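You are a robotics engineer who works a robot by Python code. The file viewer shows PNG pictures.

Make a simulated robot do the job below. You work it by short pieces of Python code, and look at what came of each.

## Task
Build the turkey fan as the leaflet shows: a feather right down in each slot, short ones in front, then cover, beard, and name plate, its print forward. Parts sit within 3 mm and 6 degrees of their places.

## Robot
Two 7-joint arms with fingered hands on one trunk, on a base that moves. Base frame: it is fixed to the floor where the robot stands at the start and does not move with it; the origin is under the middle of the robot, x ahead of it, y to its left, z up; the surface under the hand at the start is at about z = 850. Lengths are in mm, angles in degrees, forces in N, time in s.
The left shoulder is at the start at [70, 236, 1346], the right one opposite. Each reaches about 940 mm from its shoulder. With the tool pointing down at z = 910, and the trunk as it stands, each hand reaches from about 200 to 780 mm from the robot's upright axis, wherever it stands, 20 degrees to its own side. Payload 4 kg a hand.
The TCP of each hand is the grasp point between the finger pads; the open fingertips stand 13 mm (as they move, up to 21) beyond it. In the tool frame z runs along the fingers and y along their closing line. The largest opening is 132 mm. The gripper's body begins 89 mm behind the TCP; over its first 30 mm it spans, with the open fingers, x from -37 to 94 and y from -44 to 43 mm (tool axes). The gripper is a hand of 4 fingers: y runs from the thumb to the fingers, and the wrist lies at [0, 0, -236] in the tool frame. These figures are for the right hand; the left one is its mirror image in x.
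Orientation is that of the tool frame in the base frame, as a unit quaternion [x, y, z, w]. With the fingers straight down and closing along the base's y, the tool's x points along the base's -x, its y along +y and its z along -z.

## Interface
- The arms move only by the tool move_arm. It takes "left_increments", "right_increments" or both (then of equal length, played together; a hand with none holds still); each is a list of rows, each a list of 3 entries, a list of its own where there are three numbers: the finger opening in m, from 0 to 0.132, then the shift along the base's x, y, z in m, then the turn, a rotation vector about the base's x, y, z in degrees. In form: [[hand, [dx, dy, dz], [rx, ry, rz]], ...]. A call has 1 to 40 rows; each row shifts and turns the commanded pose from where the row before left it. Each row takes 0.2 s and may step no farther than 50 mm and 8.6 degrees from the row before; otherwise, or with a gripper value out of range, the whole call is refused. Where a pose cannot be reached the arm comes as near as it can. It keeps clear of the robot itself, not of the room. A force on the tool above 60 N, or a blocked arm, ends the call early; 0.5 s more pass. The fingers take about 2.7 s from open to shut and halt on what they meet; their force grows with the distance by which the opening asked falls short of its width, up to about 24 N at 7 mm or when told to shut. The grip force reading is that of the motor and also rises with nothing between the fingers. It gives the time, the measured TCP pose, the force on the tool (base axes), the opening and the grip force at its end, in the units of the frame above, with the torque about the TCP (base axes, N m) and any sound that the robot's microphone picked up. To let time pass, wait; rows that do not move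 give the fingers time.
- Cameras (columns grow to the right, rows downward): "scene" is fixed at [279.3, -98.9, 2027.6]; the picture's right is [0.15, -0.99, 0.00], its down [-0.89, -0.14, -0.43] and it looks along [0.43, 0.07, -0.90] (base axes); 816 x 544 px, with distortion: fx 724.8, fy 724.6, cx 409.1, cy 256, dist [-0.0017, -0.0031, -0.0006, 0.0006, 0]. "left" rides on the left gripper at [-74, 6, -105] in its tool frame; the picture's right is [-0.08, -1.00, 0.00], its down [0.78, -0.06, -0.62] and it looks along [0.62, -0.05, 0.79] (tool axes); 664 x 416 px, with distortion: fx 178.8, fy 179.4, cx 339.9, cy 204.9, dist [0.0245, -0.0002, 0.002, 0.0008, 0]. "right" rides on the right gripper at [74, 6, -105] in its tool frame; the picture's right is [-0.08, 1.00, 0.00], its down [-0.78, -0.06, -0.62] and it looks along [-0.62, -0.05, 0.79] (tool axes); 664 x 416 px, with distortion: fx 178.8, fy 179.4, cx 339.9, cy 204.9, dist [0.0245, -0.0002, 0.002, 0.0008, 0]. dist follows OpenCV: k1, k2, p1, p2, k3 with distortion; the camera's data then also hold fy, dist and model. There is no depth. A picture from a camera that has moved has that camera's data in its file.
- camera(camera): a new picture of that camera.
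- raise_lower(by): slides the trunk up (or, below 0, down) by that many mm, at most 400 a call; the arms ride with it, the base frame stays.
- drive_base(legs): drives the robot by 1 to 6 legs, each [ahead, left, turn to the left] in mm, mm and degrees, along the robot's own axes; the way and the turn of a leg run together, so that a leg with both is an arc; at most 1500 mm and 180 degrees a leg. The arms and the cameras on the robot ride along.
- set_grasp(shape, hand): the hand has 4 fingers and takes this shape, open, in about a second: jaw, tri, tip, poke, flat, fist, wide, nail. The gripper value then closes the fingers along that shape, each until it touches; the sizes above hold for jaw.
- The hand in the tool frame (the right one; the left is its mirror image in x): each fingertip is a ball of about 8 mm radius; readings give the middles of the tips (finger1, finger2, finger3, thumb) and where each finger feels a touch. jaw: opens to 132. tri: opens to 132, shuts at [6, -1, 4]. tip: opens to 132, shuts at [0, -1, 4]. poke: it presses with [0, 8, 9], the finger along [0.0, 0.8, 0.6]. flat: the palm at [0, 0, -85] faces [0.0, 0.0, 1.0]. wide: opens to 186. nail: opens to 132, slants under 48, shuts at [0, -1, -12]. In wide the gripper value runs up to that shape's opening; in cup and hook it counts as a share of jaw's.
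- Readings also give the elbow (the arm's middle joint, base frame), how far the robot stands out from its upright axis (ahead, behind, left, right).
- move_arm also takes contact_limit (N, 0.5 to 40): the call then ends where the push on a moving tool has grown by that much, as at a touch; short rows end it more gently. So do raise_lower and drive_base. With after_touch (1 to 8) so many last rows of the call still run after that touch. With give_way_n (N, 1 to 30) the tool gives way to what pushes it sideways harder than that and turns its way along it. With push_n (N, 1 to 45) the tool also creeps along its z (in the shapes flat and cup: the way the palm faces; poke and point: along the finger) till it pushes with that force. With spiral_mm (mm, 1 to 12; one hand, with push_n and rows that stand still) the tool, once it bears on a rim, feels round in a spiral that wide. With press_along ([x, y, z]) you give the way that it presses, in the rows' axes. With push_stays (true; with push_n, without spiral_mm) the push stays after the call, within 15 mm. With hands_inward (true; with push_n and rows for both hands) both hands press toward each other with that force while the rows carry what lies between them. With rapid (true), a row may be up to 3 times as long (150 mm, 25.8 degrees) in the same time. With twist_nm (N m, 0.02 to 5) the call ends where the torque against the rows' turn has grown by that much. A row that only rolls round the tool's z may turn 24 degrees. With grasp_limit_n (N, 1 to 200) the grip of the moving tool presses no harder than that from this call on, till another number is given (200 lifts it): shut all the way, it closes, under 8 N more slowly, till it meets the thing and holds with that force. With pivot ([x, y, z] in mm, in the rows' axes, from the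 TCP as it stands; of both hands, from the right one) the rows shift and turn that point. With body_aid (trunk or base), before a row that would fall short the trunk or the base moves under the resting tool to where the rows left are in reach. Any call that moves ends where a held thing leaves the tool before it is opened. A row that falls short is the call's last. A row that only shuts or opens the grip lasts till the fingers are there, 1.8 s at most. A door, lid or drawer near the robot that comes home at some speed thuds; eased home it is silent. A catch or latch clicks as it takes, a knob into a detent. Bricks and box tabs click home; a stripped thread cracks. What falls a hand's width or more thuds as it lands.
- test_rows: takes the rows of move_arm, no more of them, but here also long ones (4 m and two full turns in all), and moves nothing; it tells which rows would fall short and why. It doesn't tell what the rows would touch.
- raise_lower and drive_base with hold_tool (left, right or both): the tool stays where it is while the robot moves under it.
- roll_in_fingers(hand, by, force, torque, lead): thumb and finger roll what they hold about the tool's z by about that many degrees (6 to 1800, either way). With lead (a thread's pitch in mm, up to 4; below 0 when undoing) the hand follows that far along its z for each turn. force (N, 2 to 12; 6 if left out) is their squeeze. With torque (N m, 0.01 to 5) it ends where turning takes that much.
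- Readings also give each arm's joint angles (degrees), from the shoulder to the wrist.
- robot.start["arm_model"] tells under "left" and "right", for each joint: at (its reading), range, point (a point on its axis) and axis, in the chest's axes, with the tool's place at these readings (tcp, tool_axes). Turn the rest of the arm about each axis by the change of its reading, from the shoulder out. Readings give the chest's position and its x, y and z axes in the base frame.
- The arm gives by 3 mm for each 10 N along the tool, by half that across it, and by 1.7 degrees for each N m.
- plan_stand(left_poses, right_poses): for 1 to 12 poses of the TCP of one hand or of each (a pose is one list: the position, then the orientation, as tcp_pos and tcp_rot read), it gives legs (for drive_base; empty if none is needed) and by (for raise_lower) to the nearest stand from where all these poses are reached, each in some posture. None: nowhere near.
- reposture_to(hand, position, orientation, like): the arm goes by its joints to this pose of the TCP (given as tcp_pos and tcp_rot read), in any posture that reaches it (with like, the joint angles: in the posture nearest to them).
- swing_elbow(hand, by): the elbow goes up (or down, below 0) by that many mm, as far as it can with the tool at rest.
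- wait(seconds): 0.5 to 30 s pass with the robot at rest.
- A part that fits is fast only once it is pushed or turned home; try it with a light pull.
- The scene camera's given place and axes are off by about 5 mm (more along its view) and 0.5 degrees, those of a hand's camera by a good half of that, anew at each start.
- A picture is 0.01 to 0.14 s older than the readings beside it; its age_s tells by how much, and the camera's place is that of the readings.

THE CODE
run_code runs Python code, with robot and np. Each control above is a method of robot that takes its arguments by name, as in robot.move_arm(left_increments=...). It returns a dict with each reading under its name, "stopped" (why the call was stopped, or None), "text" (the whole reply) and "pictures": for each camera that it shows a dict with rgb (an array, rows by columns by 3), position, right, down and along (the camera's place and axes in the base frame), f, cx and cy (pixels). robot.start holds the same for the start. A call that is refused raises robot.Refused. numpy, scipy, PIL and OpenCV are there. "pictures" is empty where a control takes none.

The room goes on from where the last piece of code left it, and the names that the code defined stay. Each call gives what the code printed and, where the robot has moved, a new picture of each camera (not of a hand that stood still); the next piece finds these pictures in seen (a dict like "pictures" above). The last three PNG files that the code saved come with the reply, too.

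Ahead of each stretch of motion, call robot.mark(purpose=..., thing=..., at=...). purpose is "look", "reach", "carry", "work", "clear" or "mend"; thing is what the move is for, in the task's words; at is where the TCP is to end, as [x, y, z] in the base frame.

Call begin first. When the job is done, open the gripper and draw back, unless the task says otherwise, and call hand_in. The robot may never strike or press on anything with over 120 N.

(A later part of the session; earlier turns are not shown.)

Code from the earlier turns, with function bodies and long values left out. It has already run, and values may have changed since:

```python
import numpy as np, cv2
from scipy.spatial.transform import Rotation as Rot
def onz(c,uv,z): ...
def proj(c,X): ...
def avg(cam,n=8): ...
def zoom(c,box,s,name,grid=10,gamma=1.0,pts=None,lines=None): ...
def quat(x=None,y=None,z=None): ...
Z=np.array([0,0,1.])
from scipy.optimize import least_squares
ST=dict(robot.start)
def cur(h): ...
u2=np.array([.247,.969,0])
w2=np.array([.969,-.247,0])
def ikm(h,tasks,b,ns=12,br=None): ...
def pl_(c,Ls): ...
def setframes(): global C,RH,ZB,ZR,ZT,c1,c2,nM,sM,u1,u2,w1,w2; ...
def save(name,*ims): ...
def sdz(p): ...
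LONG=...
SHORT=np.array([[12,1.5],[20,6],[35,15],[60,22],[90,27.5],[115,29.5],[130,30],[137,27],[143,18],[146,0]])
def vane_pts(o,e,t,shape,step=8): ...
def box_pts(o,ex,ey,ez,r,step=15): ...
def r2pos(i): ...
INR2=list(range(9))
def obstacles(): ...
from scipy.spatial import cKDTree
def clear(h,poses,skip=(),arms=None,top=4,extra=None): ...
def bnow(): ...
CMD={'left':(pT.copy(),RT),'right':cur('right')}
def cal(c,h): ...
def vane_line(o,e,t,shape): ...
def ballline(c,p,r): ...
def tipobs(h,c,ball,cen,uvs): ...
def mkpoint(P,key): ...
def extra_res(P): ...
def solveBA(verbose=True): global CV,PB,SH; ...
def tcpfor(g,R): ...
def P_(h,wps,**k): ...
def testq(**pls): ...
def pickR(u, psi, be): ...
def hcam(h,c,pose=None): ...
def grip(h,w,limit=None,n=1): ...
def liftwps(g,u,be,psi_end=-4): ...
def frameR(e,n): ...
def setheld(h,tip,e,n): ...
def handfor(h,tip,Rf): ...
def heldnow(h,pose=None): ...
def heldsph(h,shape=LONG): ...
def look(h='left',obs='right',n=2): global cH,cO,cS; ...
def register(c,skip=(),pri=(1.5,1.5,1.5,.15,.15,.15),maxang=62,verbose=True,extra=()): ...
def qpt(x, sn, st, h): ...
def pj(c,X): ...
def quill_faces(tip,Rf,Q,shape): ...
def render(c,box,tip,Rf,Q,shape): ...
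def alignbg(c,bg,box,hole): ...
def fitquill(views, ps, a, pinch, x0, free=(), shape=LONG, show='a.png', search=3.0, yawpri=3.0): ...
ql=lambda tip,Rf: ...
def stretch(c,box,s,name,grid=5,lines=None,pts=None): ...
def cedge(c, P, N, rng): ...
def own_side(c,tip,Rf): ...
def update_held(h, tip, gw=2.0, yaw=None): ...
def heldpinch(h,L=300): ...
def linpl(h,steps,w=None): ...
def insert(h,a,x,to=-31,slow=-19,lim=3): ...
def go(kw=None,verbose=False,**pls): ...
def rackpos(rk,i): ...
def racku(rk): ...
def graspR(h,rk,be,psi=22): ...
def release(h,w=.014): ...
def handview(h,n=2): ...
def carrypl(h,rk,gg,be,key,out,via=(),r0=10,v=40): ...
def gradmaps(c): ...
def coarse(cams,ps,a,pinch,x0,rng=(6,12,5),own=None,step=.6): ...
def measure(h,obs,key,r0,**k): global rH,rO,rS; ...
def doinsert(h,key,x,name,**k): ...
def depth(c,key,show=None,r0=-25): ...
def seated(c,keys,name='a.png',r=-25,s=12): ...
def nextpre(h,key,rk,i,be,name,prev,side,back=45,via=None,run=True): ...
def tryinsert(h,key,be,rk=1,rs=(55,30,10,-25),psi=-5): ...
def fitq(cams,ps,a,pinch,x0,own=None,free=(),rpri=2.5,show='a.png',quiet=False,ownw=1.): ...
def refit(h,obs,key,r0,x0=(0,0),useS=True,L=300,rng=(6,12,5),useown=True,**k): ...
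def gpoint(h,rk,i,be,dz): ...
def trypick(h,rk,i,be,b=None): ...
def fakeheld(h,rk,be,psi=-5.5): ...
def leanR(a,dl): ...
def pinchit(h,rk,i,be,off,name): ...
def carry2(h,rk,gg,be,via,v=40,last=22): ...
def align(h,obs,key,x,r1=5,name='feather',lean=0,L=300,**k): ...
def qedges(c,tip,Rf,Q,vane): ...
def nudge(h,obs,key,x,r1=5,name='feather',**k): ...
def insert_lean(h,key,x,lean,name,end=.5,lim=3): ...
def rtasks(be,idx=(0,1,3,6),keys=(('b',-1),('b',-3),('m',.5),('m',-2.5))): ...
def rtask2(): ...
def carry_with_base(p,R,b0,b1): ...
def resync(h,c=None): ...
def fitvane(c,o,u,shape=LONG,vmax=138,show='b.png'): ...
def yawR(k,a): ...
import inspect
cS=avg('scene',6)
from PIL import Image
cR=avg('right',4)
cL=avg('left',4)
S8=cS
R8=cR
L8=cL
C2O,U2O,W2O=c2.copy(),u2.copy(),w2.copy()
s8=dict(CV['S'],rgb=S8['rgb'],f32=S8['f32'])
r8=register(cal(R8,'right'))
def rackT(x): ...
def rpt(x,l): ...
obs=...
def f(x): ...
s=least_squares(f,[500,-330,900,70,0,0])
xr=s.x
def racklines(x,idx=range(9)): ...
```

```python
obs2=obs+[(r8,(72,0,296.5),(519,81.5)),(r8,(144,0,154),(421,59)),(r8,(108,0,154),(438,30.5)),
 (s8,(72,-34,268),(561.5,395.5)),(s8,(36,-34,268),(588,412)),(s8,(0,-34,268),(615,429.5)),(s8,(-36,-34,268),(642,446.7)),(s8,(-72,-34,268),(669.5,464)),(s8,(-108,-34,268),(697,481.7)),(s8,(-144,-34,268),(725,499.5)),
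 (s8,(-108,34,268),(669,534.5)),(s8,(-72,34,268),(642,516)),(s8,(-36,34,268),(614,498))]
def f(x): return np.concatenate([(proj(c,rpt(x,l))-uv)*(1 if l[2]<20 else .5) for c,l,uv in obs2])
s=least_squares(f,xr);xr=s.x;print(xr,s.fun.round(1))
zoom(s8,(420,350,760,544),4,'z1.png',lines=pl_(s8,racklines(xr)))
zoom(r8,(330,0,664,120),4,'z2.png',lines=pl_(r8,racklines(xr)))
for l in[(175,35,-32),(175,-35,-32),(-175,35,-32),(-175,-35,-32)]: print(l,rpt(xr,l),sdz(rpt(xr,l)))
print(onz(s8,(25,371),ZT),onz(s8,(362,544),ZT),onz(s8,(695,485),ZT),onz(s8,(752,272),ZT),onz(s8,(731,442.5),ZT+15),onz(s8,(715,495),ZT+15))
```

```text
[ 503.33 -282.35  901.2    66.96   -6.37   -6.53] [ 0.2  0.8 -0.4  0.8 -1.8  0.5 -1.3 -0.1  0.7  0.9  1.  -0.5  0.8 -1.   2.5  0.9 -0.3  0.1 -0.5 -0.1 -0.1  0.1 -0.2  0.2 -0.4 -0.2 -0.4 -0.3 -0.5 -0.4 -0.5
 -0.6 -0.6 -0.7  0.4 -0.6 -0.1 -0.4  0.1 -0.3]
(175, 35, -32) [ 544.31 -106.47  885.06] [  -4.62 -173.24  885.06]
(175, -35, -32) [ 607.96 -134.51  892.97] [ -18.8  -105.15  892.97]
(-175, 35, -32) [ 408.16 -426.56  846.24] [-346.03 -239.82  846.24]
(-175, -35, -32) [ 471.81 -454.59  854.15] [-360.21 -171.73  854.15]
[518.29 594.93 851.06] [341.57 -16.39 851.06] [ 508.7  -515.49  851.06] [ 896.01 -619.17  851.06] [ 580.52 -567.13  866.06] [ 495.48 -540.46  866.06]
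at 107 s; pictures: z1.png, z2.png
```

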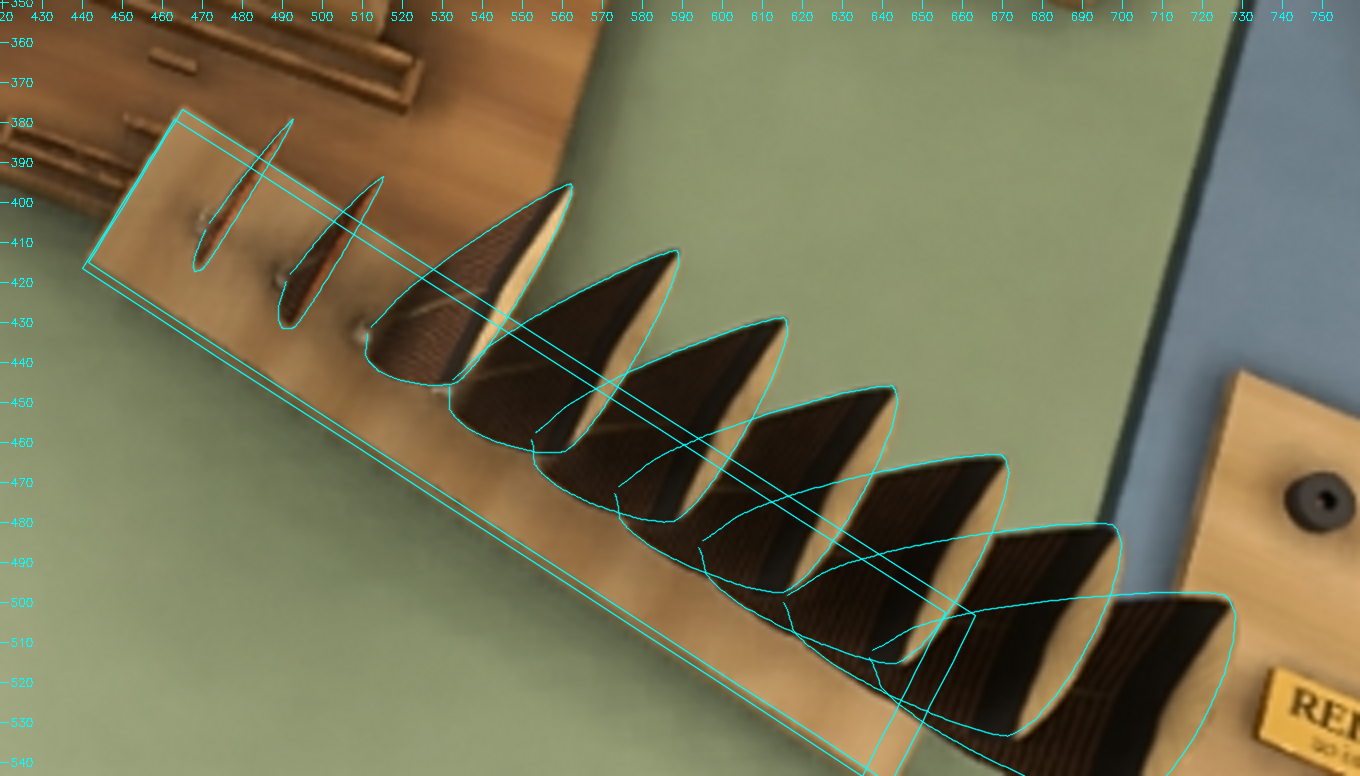

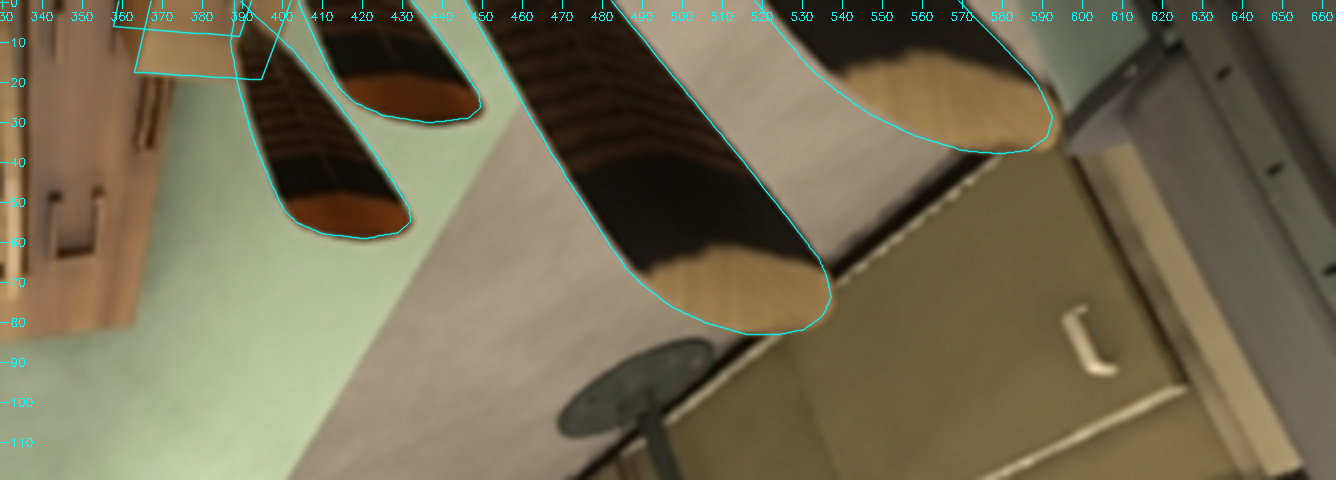

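```python
XR=xr.copy();XR[2]+=3
_obs0=obstacles
def obstacles():
    O=_obs0()
    if XR is not None:
        p,R=rackT(XR)
        for i in INR2:O['r2_%d'%i]=vane_pts(rpt(XR,(-144+36*i,0,0)),R.apply(Z),R.apply([0,1,0]),SHORT if i>6 else LONG)
        O['rack2']=box_pts(p,*R.as_matrix().T,[(-175,175),(-35,35),(-32,0)])
    O['table']=np.array([[x,y,ZT] for x in np.arange(380,1000,12) for y in np.arange(-560,620,12)])
    return O
def rackgrasp(x,tilt=23,u=148,dz=-11):
    p,R=rackT(x);t=np.radians(tilt)
    Rg=R*quat(y=[0,1,0],z=[-np.sin(t),0,-np.cos(t)])
    return tcpfor(rpt(x,(u,0,dz)),Rg),Rg
resync('left',L8)
pg,Rg=rackgrasp(XR);print(pg,Rg.as_matrix().round(2))
xF=np.array([C2O[0],C2O[1],C2O[2],76.5,0,0]);pf,Rf_=rackgrasp(xF)
ts=[('pre',pg-Rg.apply([0,0,60]),Rg),('g',pg,Rg),('f',pf,Rf_),('f2',pf-Rf_.apply([0,0,60]),Rf_)]
sc,Q,A=ikm('left',ts,bnow(),20,'B');print(sc,Q.round())
clear('left',[(t[1],t[2],.095) for t in ts[:2]],arms=A[:2],top=8)
clear('left',[(t[1],t[2],.070) for t in ts[2:]],arms=A[2:],top=8)
print(ST['left_joint angles'],ST['right_elbow'],ST['left_elbow'],ST['left_fingertips'])
```

```text
tcp by camera reading [ 711.22  329.24 1248.68] by arm [ 707.9  327.7 1248.1]
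[ 562.28 -144.93  913.81] [[-0.42 -0.91 -0.02]
 [-0.86  0.4  -0.3 ]
 [ 0.28 -0.11 -0.95]]
[32.26 29.96 39.54 36.23] [[  82.    9. -111.   92.  -50.   -5.  -34.]
 [  68.    7. -103.   81.  -54.  -12.  -46.]
 [  66.   51. -107.   94.  -44.    4.  -65.]
 [  75.   57. -111.  100.  -48.    7.  -63.]]
left clear [('r2_8', 4.1, 1, 69), ('rack2', 12.0, 1, 45), ('base', 24.0, 1, 45), ('hub', 25.6, 1, 56), ('r2_7', 34.5, 1, 69), ('table', 36.6, 1, 0), ('r2_6', 65.9, 1, 30), ('b0', 73.2, 0, 56)]
left clear [('table', 4.2, 0, 0), ('rack1', 72.4, 0, 67), ('r1_0', 74.3, 0, 70), ('r1_1', 98.9, 0, 70), ('base', 99.3, 0, 45), ('b3', 159.4, 1, 56), ('b2', 195.7, 0, 70), ('hub', 223.0, 0, 50)]
[122.1, 62.9, -114.1, 105.3, -72.6, 2.6, -55.4] [364.3, -554.7, 1521.6] [351.7, 496.6, 1526.3] [[-23.0, 13.8, 4.8], [-0.3, 13.4, 4.9], [23.2, 13.6, 5.1], [0.3, -16.0, 2.9]]
at 107 s; pictures: none, as the robot has not moved
```

```python
pg,Rg=rackgrasp(XR,25,150,-11);pre=pg-Rg.apply([0,0,55])
p0,R0_=CMD['left']
mid=np.array([600,60,1090.]);Rm=Rot.from_rotvec((Rg*R0_.inv()).as_rotvec()*.75)*R0_
pl=P_('left',[(mid,Rm,.06),(pre-Rg.apply([0,0,25])+[0,15,0],Rg,.096),(pre,Rg,.096)],v=[45,40,20],blend=[70,15])
clear('left',pl,top=6)
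if testq(left=pl):
    robot.mark(purpose='mend',thing='the dragged feather rack, back to its place',at=pre.tolist())
    r=go(left=pl)
    look('left',None,3);L9=cH
    zoom(cH,(130,0,550,260),3,'z1.png',lines=pl_(cH,racklines(XR,[7,8])))
```

```text
left clear [('r2_8', 30.1, 17, 42), ('rack2', 31.6, 17, 0), ('hub', 33.8, 17, 52), ('r2_7', 49.7, 17, 30), ('b0', 71.5, 17, 56), ('base', 74.8, 17, 0)]
['every row is in reach']
left rows 17 err [-0.2  -0.25 -2.88] [0.23 0.09 0.13]
stopped: None clock 111.1
left pos [564.6, -124.8, 962.9] rot [-0.532, 0.83, -0.133, -0.104] F [0.1, 0.0, -0.3] w 94.2 gf 0.1 q [82.5, 10.3, -113.5, 92.8, -46.4, -4.0, -34.1] elbow [527.7, 233.6, 1383.8]
at 111 s; pictures: scene, left, z1.png
```

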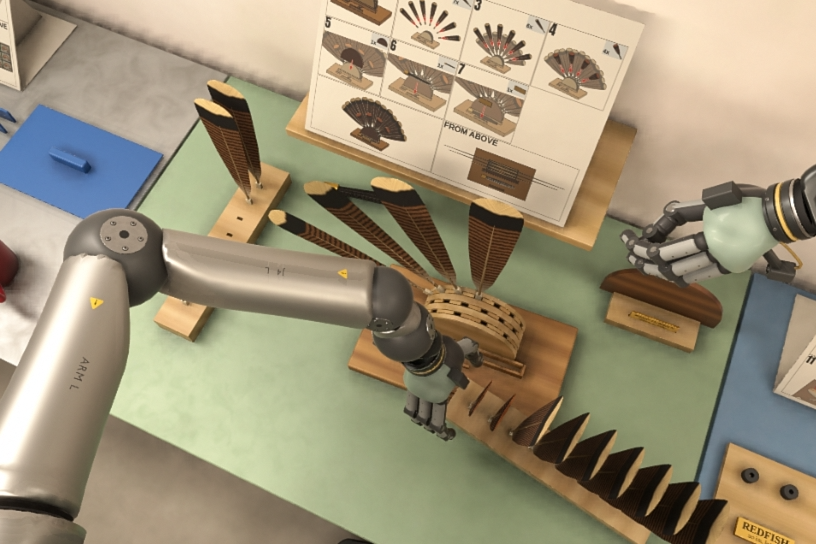

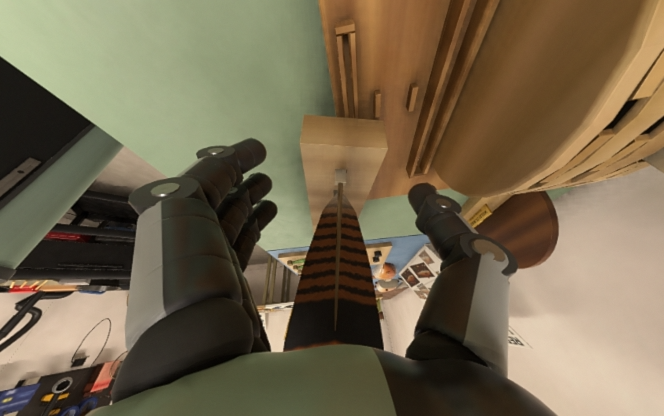

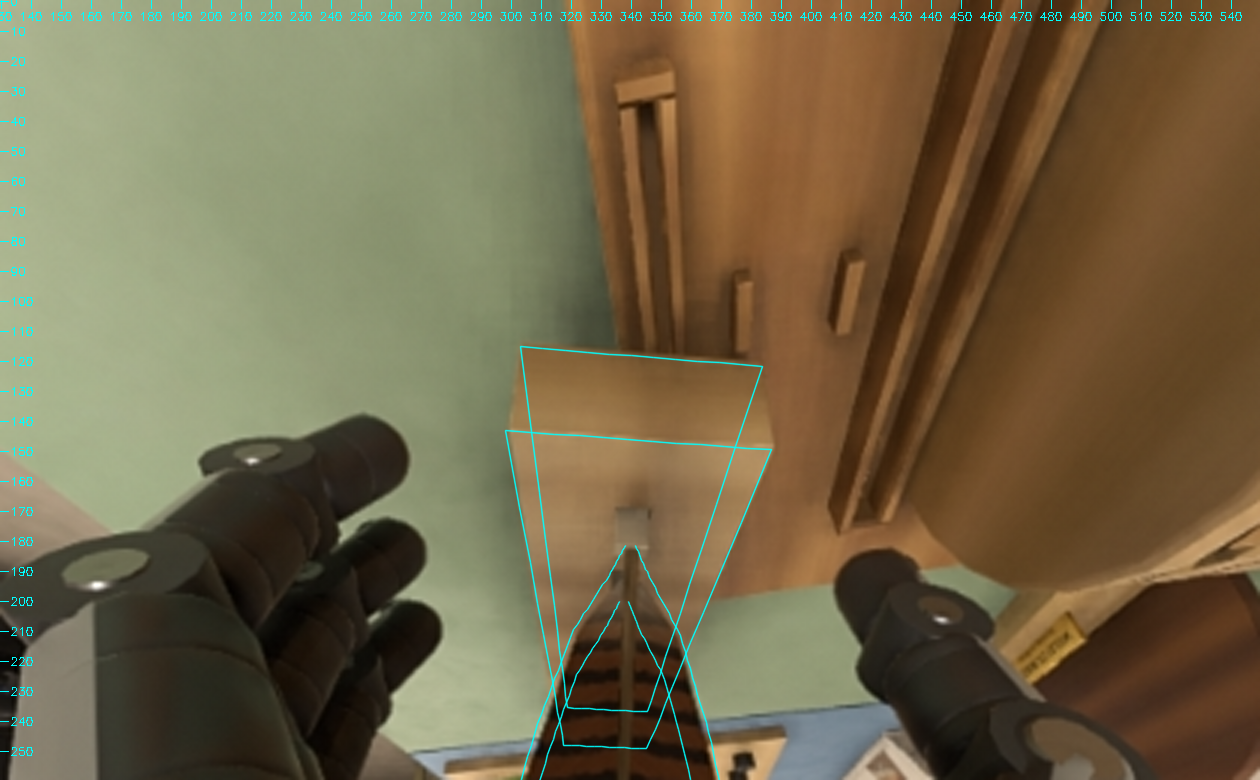

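```python
L9pose=cur('left')
robot.mark(purpose='mend',thing='the dragged feather rack, back to its place',at=pg.tolist())
r=go({'contact_limit':4},left=P_('left',[(pg+[0,0,1.5],Rg,.092)],v=5,acc=1))
if not r['stopped']:
    r=grip('left',0.,22)
    print(r['left_touch'] if 'left_touch' in r else None)
    look('left',None,2)
    zoom(cH,(130,60,550,320),3,'z1.png',lines=pl_(cH,racklines(XR,[7,8])))
```

```text
left rows 12 err [-0.52  0.67 -1.69] [0.32 0.15 0.12]
stopped: None clock 114.0
left pos [562.6, -142.3, 913.8] rot [-0.532, 0.83, -0.132, -0.104] F [-0.5, -0.5, -0.1] w 93.8 gf 0.1 q [76.9, 5.7, -115.8, 84.4, -43.1, -4.8, -37.6] elbow [520.9, 207.2, 1345.6]
left_tcp_pos: [562.6, -142.5, 913.6]
left_tcp_rot: [-0.532, 0.83, -0.132, -0.104]
left_wrist_force: [-0.4, 0.0, -0.3]
left_mean force: [-0.68, 0.13, -0.06]
left_ft_torque: [0.03, 0.05, 0.0]
left_grip_width: 63.7
left_gripper_force: 22.2
left_shape: jaw
left_fingertips: [[-22.8, 39.2, 5.7], [0.2, 39.1, 4.7], [22.4, 40.1, 5.6], [0.1, -42.9, 3.1]]
left_touch: [[-22.6, 33.9, 4.8], [0.5, 34.0, 4.5], [22.7, 33.2, 5.9], [0.2, -36.1, 2.2]]
left_joint angles: [76.9, 5.6, -115.8, 84.3, -43.1, -4.7, -37.6]
left_elbow: [520.9, 207.2, 1345.6]
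left joints allow a turn about the tool's z of: [150.0, -250.0]
[[-22.6, 33.9, 4.8], [0.5, 34.0, 4.5], [22.7, 33.2, 5.9], [0.2, -36.1, 2.2]]
at 116 s; pictures: scene, left, z1.png
```

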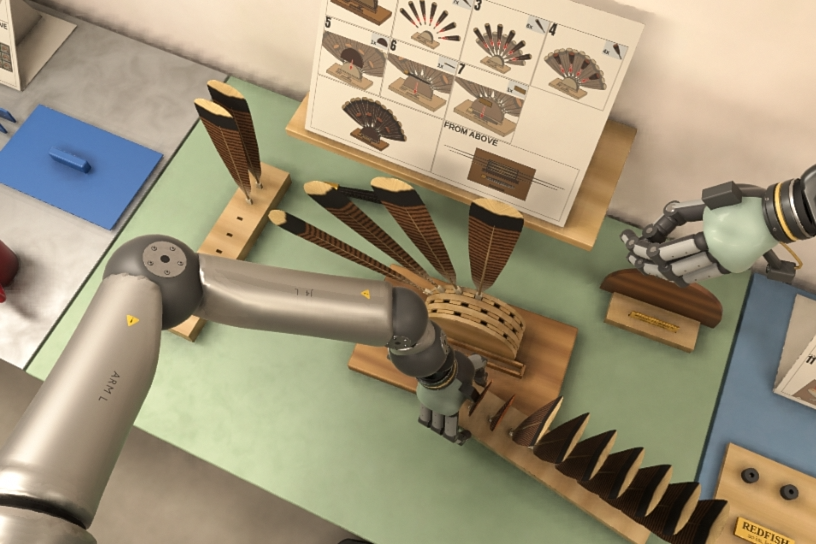

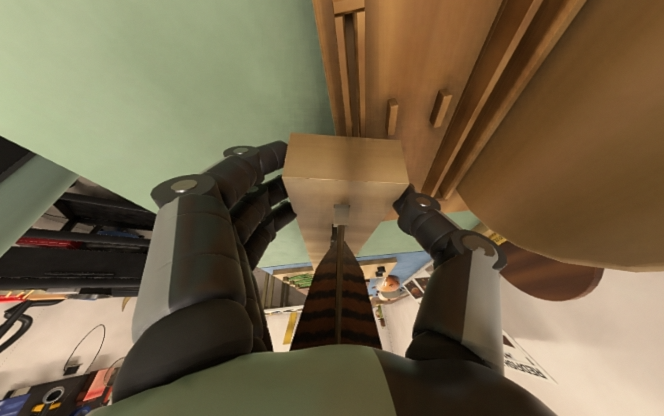

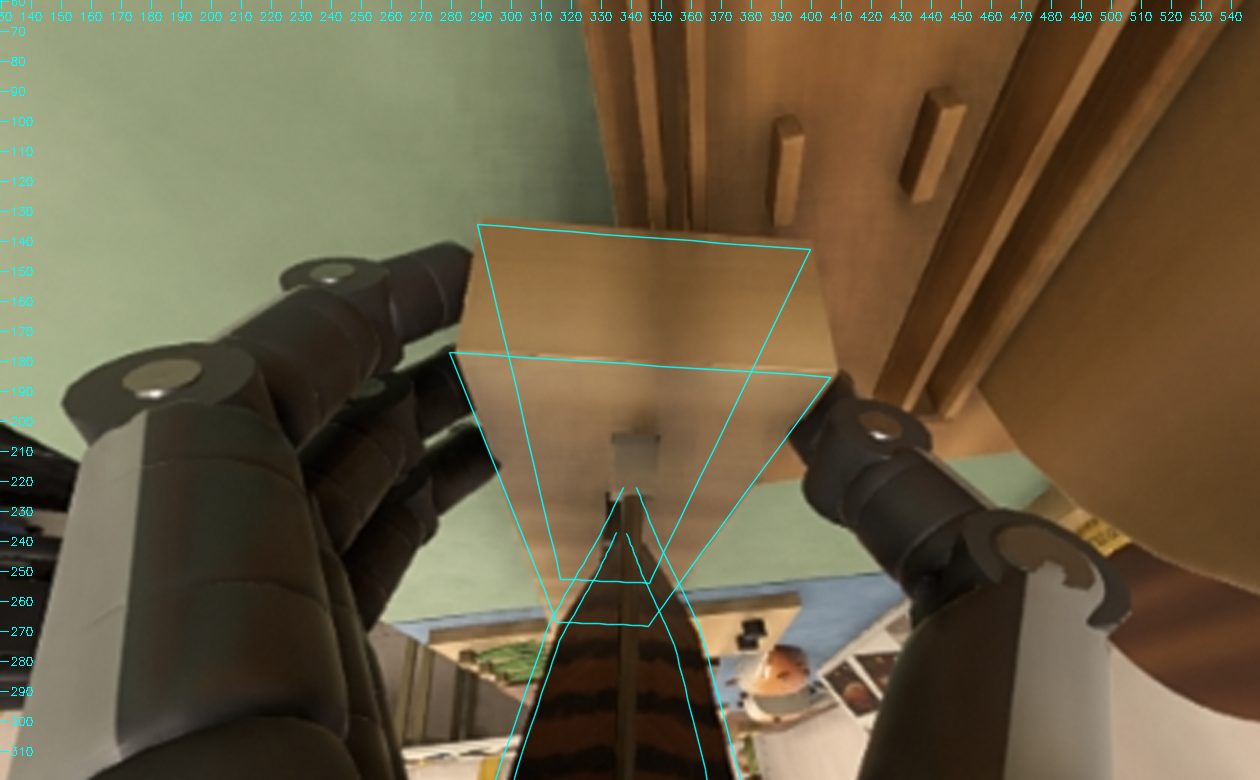

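```python
L10=cH;L10pose=cur('left')
p,R=rackT(XR);hp,hR=CMD['left'];HR_=(R.inv().apply(hp-p),R.inv()*hR)
E0=rpt(XR,(-175,0,-32));print(E0)
def rackx(E,yaw,pitch,roll):
    R=Rot.from_euler('ZYX',[yaw,pitch,roll],degrees=True);e=np.r_[E[:2],ZT+.4+35*abs(np.sin(np.radians(roll)))]
    return np.r_[e-R.apply([-175,0,-32]),yaw,pitch,roll]
def rackhand(x):
    p,R=rackT(x);return p+R.apply(HR_[0]),R*HR_[1]
xs=[rackx(E0,67,-7.6,-5),rackx(E0+[2,-1,0],67.5,-8.6,-1)]
for x in xs: print(rackhand(x)[0],rpt(x,(175,35,-32))[2],rpt(x,(175,-35,-32))[2])
pl=P_('left',[rackhand(x) for x in xs],v=3,w=1.2,blend=2,acc=1)
robot.mark(purpose='mend',thing='the dragged feather rack, back to its place',at=pl[-1][0].tolist())
r=go({'contact_limit':10},left=pl);print(r['left_ft_torque'],r.get('left_touch'))
look('left',None,2);zoom(cS,(400,330,760,544),3,'z1.png',lines=pl_(cS,racklines(xs[-1])))
```

```text
[ 439.98 -440.58  853.19]
[ 562.98 -144.46  923.78] 897.7734419621133 903.8207508264685
[ 563.6  -146.28  927.04] 903.8011470007011 905.0090794767654
left rows 8 err [ 0.2   0.78 -3.04] [ 0.38 -0.2  -0.43]
stopped: None clock 118.2
left pos [563.8, -145.5, 924.0] rot [-0.545, 0.827, -0.084, -0.111] F [-0.1, 0.2, -1.4] w 63.7 gf 21.8 q [78.4, 1.8, -114.5, 79.8, -49.6, 0.9, -34.7] elbow [528.1, 180.2, 1356.5]
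[-0.03, -0.06, -0.1] [[-21.8, 33.9, 4.8], [0.3, 34.5, 5.2], [23.2, 33.5, 4.9], [0.3, -35.3, 3.2]]
at 118 s; pictures: scene, left, z1.png
```

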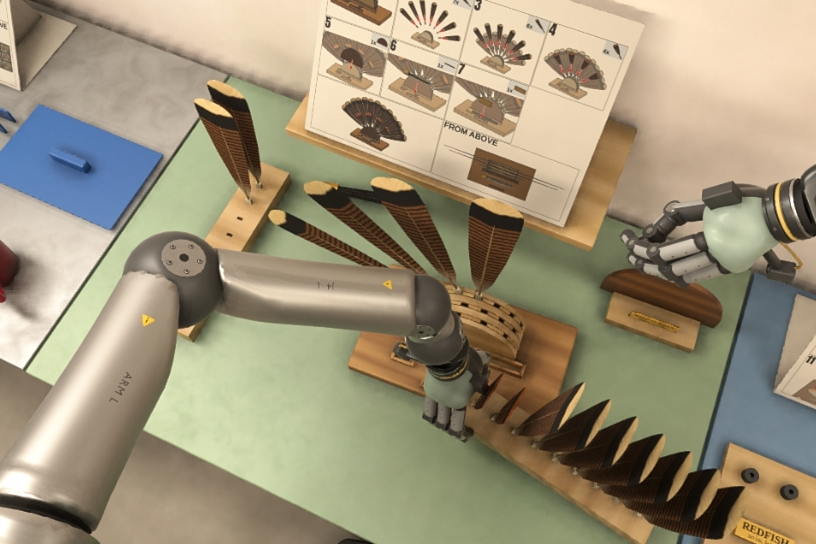

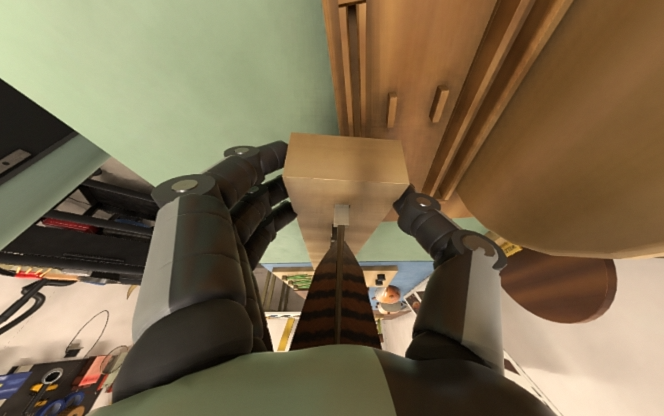

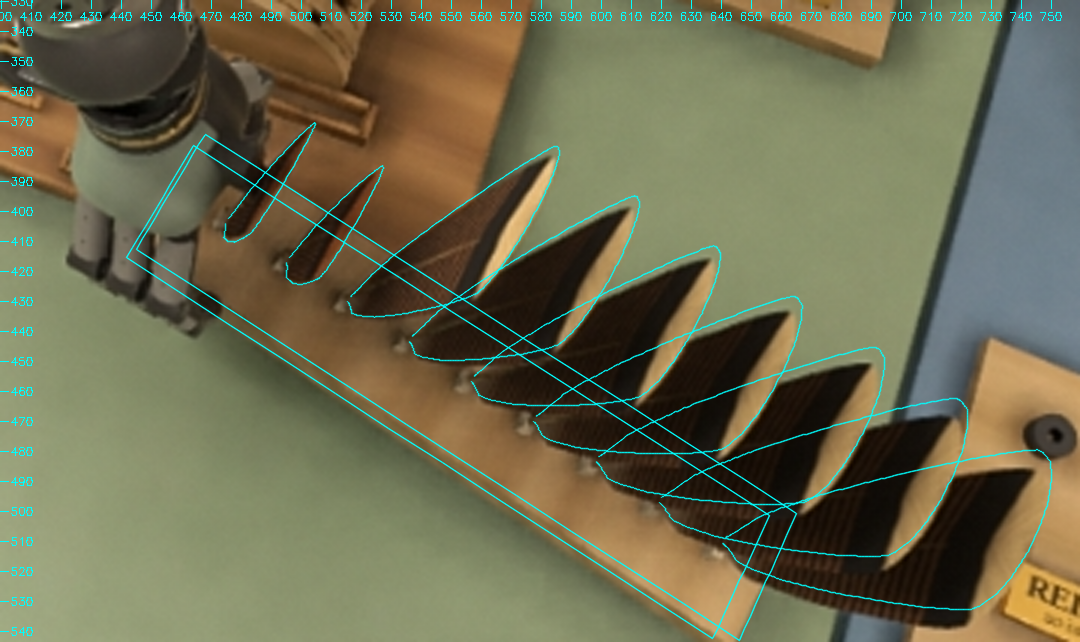

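```python
EF=C2O-175*U2O
xs=[rackx([444,-432],74,-8.6,0),rackx([445,-400],79,-8,0),rackx([450,-290],78.5,-5,0),rackx(EF,75.4,-2.0,0)]
pl=P_('left',[rackhand(x) for x in xs],v=[14,16,26,26],w=2.5,blend=[20,25,50],acc=3)
O=obstacles();Tb=cKDTree(np.r_[O['base'],O['hub']]);dm=[]
for p,R,_ in pl:
    Rr=R*HR_[1].inv();pr=p-Rr.apply(HR_[0]);dm.append(Tb.query(box_pts(pr,*Rr.as_matrix().T,[(-175,175),(-35,35),(-32,0)]))[0].min())
print(np.round(dm))
clear('left',[(p,R,.07) for p,R,_ in pl],skip=['rack2']+['r2_%d'%i for i in range(9)])
if testq(left=pl):
    robot.mark(purpose='mend',thing='the dragged feather rack, back to its place',at=rackhand(rackx(EF,75.4,0,0))[0].tolist())
    r=go(left=pl)
    if not r['stopped']:
        r=go({'contact_limit':3},left=P_('left',[rackhand(rackx(EF,75.4,0.4,0))],v=1.6,acc=.5))
    print(r['left_ft_torque'],r.get('left_touch'))
    look('left',None,2);xF=rackx(EF,75.4,0,0);zoom(cS,(200,300,520,544),4,'z1.png',lines=pl_(cS,racklines(xF)))
```

```text
[ 5.  4.  4.  2.  8. 14. 22. 29. 35. 38. 41. 45. 48. 50. 51. 52. 53. 55. 56. 56.]
left clear [('table', 16.4, 19, 0), ('hub', 23.3, 0, 56), ('base', 29.2, 5, 45), ('b0', 76.4, 0, 56)]
['every row is in reach']
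left rows 19 err [-0.28  1.4  -2.83] [ 0.58  0.18 -0.04]
stopped: None clock 122.6
left pos [543.6, 178.0, 886.4] rot [-0.6, 0.776, -0.117, -0.156] F [0.0, -2.1, -2.2] w 63.6 gf 21.8 q [78.5, 48.7, -124.8, 97.0, -35.7, 7.0, -58.7] elbow [429.4, 444.1, 1376.9]
left rows 10 err [0.19 0.95 2.95] [ 1.14 -0.56  0.2 ]
stopped: stopped in row 8 (left hand): the force on the tool changed by as much as was asked; the commanded pose now lies on the row's line, as far along as the tool got clock 124.7
left pos [544.4, 178.8, 878.5] rot [-0.599, 0.773, -0.13, -0.164] F [-0.4, 0.9, -1.4] w 63.6 gf 22.1 q [77.0, 48.8, -124.6, 95.2, -33.9, 8.7, -60.3] elbow [427.5, 446.2, 1369.3]
[-0.03, -0.11, -0.05] [[-22.4, 33.8, 4.8], [0.2, 33.7, 4.7], [22.8, 33.7, 5.1], [0.3, -36.2, 3.4]]
at 125 s; pictures: scene, left, z1.png
```

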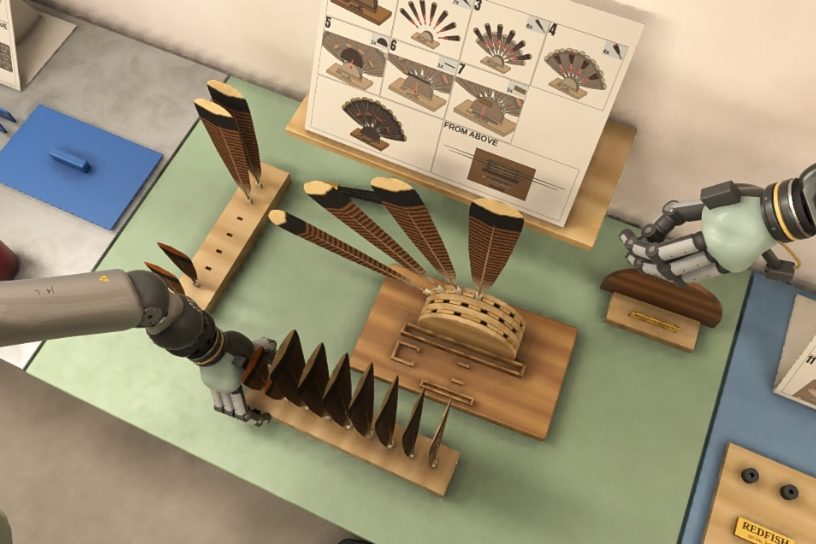

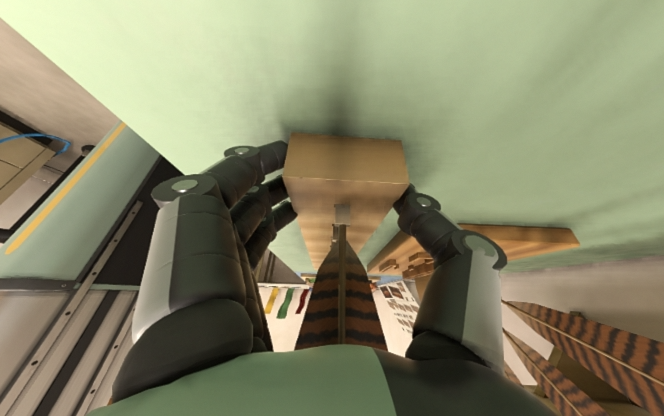

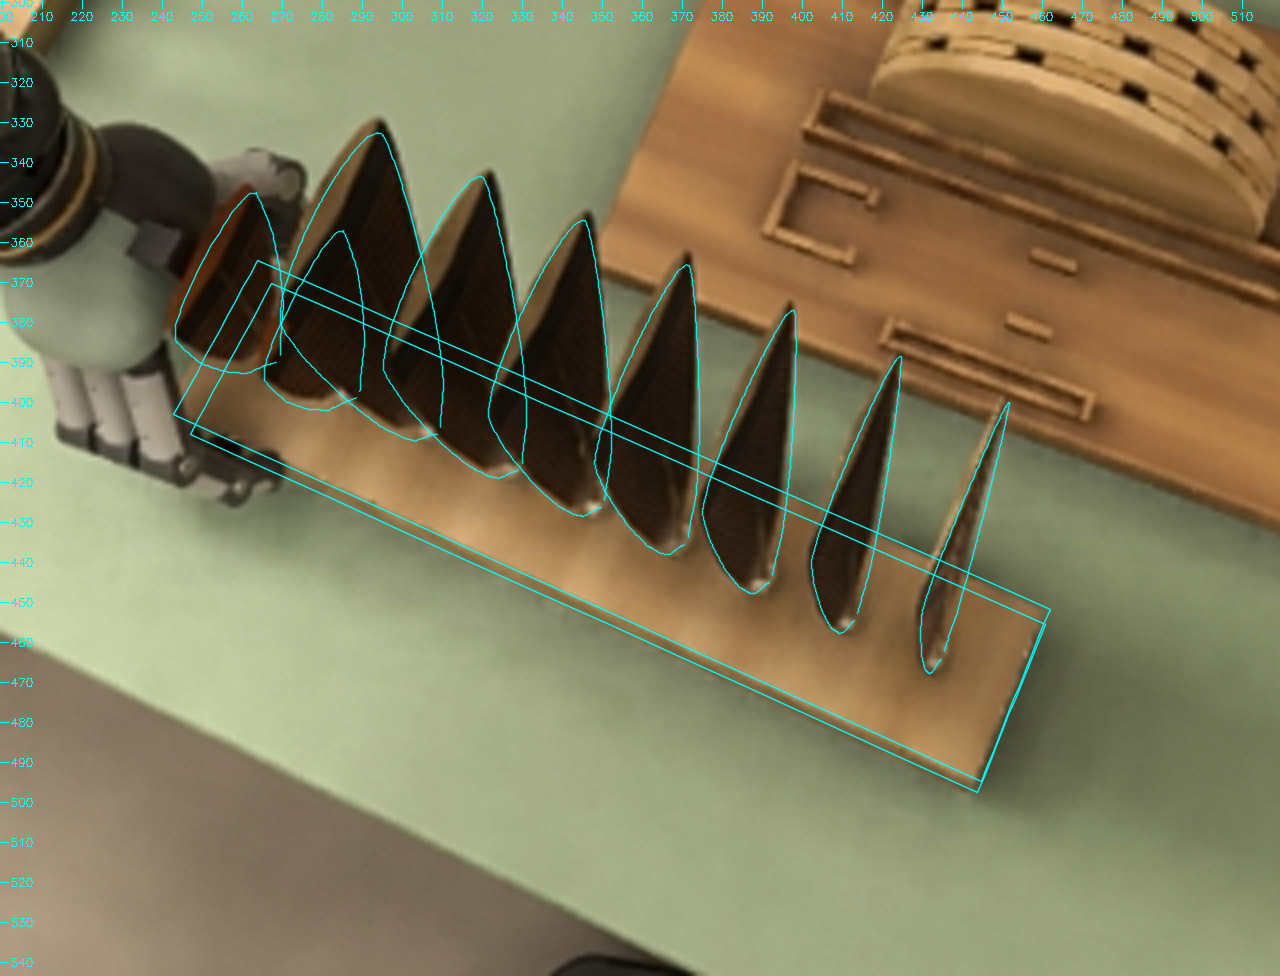

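```python
CMD['left']=cur('left')
robot.mark(purpose='mend',thing='the dragged feather rack, down on the table',at=(CMD['left'][0]-Z*2).tolist())
r=go({'contact_limit':2.5},left=linpl('left',[-Z*.8]*5))
print(r['left_ft_torque'])
_pickR_old=pickR
def pickR(u,psi,be):
    R0_=quat(y=-u,z=-Z);sg=np.sign(R0_.inv().apply(np.cross(u,Z))[0])
    return R0_*Rot.from_euler('y',be,degrees=True)*Rot.from_euler('x',sg*psi,degrees=True)
print((pickR(u2,22,0)*_pickR_old(u2,22,0).inv()).magnitude())
for be in(-20,-15,-5): print(be,_pickR_old(u2,22,be).inv().apply(u2),pickR(u2,22,be).inv().apply(u2))
look('left',None,2);S9=cS
zoom(cS,(200,300,520,544),4,'z1.png',lines=pl_(cS,racklines(xF)))
```

```text
left rows 5 err [0.  0.1 4.2] [ 0.15  0.54 -0.12]
stopped: stopped in row 3 (left hand): the force on the tool changed by as much as was asked; the commanded pose now lies on the row's line, as far along as the tool got clock 125.9
left pos [544.4, 178.9, 878.7] rot [-0.599, 0.773, -0.126, -0.167] F [0.1, -0.2, -2.3] w 63.6 gf 22.2 q [77.0, 48.7, -124.5, 94.9, -34.2, 9.2, -60.2] elbow [427.5, 446.2, 1369.3]
[-0.03, -0.09, -0.01]
5.769096710182791e-17
-20 [ 0.13 -0.93  0.35] [ 0.   -0.93  0.37]
-15 [ 0.1  -0.93  0.36] [-0.   -0.93  0.37]
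-5 [ 0.03 -0.93  0.37] [-0.   -0.93  0.37]
at 126 s; pictures: scene, z1.png
```

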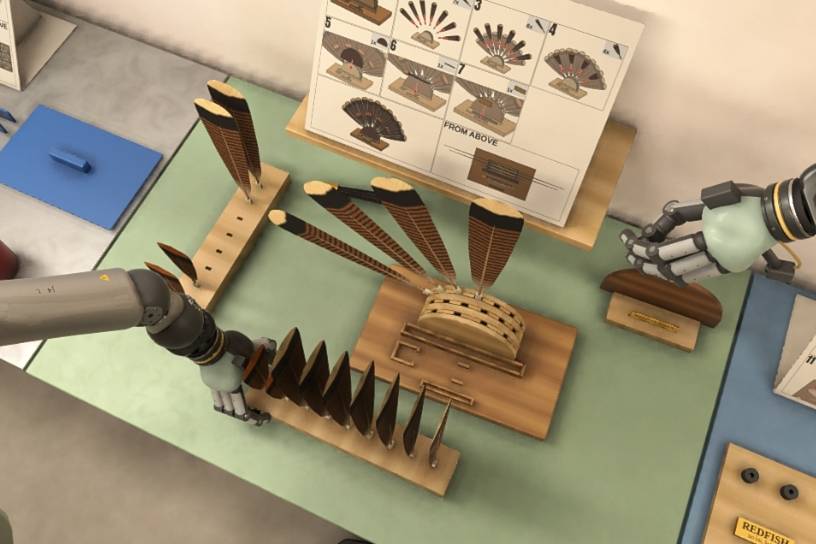

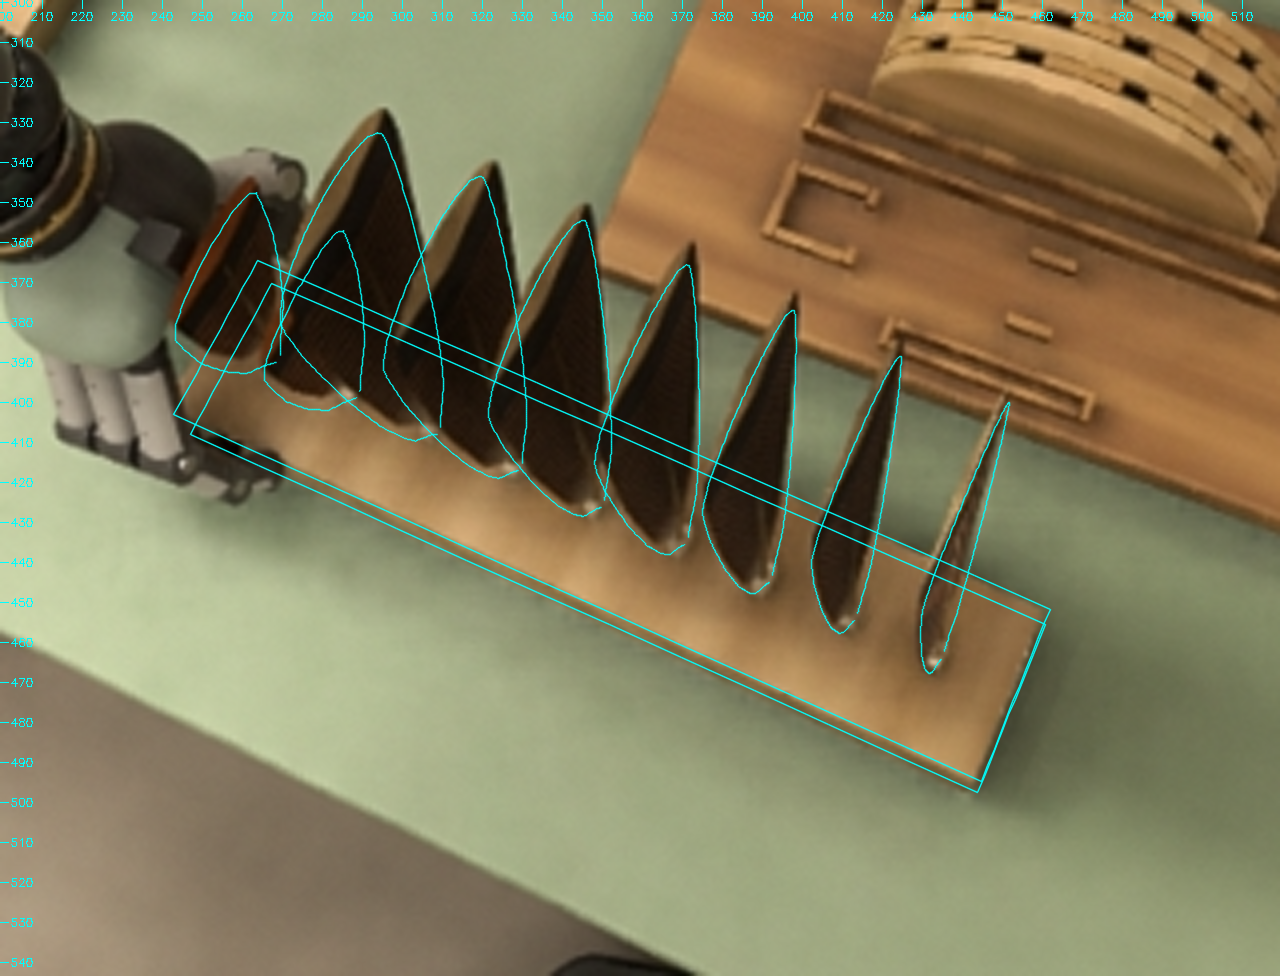

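```python
XR=None
CMD['left']=cur('left');p,R=CMD['left'];dR=Rot.from_rotvec(-u2*np.radians(1.0));piv=p-Z*26
plL=P_('left',[(piv+dR.apply(p-piv)-Z*1.8,dR*R)],v=.6,w=.3,acc=1)
h='right';be=-20
Rg=graspR(h,2,be);pre=tcpfor(gpoint(h,2,0,be,18),Rg)
print(CMD[h][0],pre,np.degrees((Rg*CMD[h][1].inv()).magnitude()))
p0,R0_=CMD[h]
Rm=Rot.from_rotvec((Rg*R0_.inv()).as_rotvec()*.9)*R0_
plR=P_(h,[(pre+Z*40-u2*55,Rm,.012),(pre,Rg,.012)],v=[45,22],blend=40)
clear(h,plR,top=4);trypick(h,2,0,be);tryinsert(h,('b',-1),be,2)
if testq(left=plL,right=plR):
    robot.mark(purpose='reach',thing='long feather in the front rack',at=pre.tolist())
    r=go(left=plL,right=plR)
    cH=handview(h);off=fitvane(cH,rackpos(2,0),u2);print(off)
    look('right',None,1);zoom(cS,(200,300,520,544),4,'z1.png',lines=pl_(cS,racklines(xF)))
```

```text
[ 674.04 -301.45 1290.7 ] [ 474.5  -112.04 1201.84] 78.50094597068941
right clear [('r2_0', 9.7, 16, 15), ('r2_1', 22.9, 16, 45), ('r2_2', 52.8, 16, 46), ('r2_3', 84.8, 16, 50)]
pick 0 -20 margins [14. 15. 26. 26.]
right clear [('r2_1', 3.6, 1, 50), ('r2_2', 37.2, 2, 53), ('r2_3', 61.4, 2, 56)]
('b', -1) -20 margins [25. 28. 29. 32.]
right clear [('b0', 77.2, 3, 0), ('leaflet', 114.1, 3, 56), ('shelf', 169.4, 3, 30), ('b1', 200.0, 3, 0)]
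['every row is in reach']
left rows 5 err [ 0.04 -0.51  1.3 ] [-0.54  0.04 -0.12]
right rows 16 err [ 1.5   0.74 -1.64] [-0.31  0.25  0.1 ]
stopped: None clock 129.3
left pos [544.0, 178.5, 878.2] rot [-0.596, 0.774, -0.136, -0.165] F [-0.3, 0.8, 2.7] w 63.6 gf 22.2 q [76.5, 49.2, -124.5, 95.2, -33.1, 8.7, -61.0] elbow [422.7, 445.4, 1365.8]
right pos [476.0, -111.3, 1200.2] rot [0.955, -0.156, -0.147, -0.205] F [0.4, 0.0, -0.7] w 12.3 gf 0.0 q [113.7, 48.4, -111.4, 130.8, -51.3, 25.3, -73.2] elbow [420.2, -510.6, 1530.0]
vane du,dw,dz,yaw,lean [ 1.87  3.28  0.1   0.57 -1.4 ] n 21 med 0.15
[-2.7   2.64  0.1 ]
at 129 s; pictures: scene, right, b.png, z1.png
```

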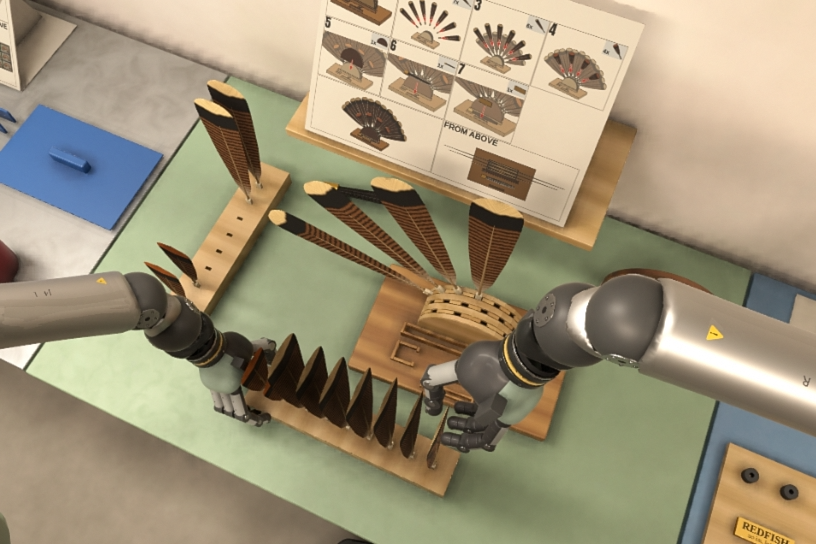

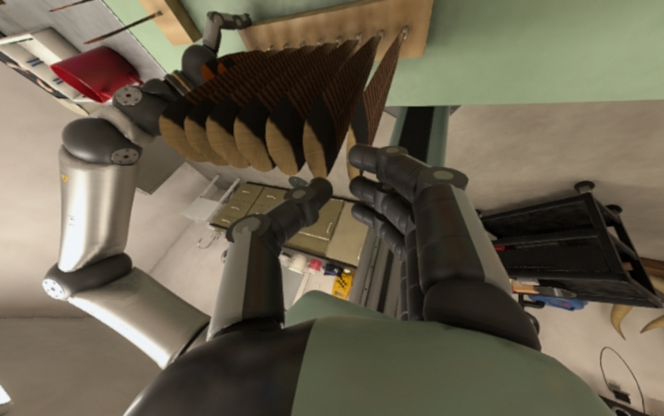

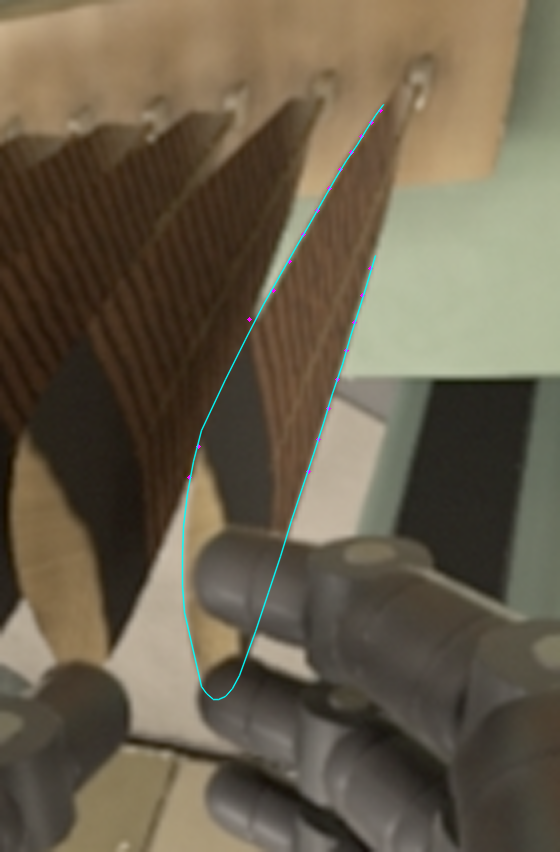

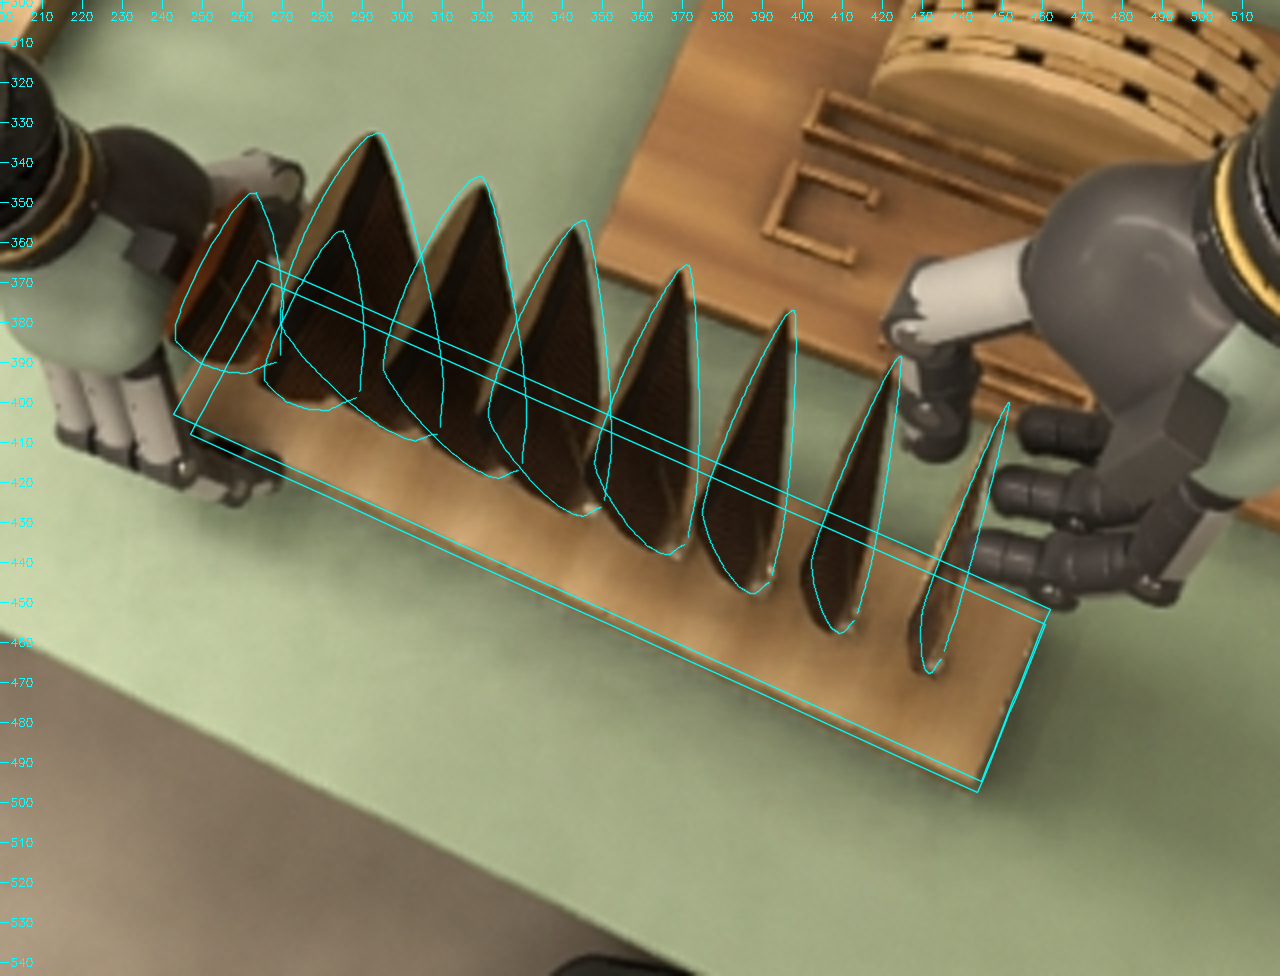

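```python
cH=handview('right',3)
feet=[proj(cH,r2pos(i)) for i in range(9)]
zoom(cH,(140,0,460,190),4,'z1.png',lines=pl_(cH,racklines(xF,[0,1,2,6])),pts=feet)
zoom(cH,(340,0,450,80),10,'z2.png',lines=pl_(cH,racklines(xF,[])),pts=feet)
print(PB['right'],PB['left'])
```

```text
[-1.11  3.56  0.55  0.06  0.1  -0.02] [-0.33  0.71  6.83 -0.31 -0.11  0.2 ]
at 129 s; pictures: z1.png, z2.png
```

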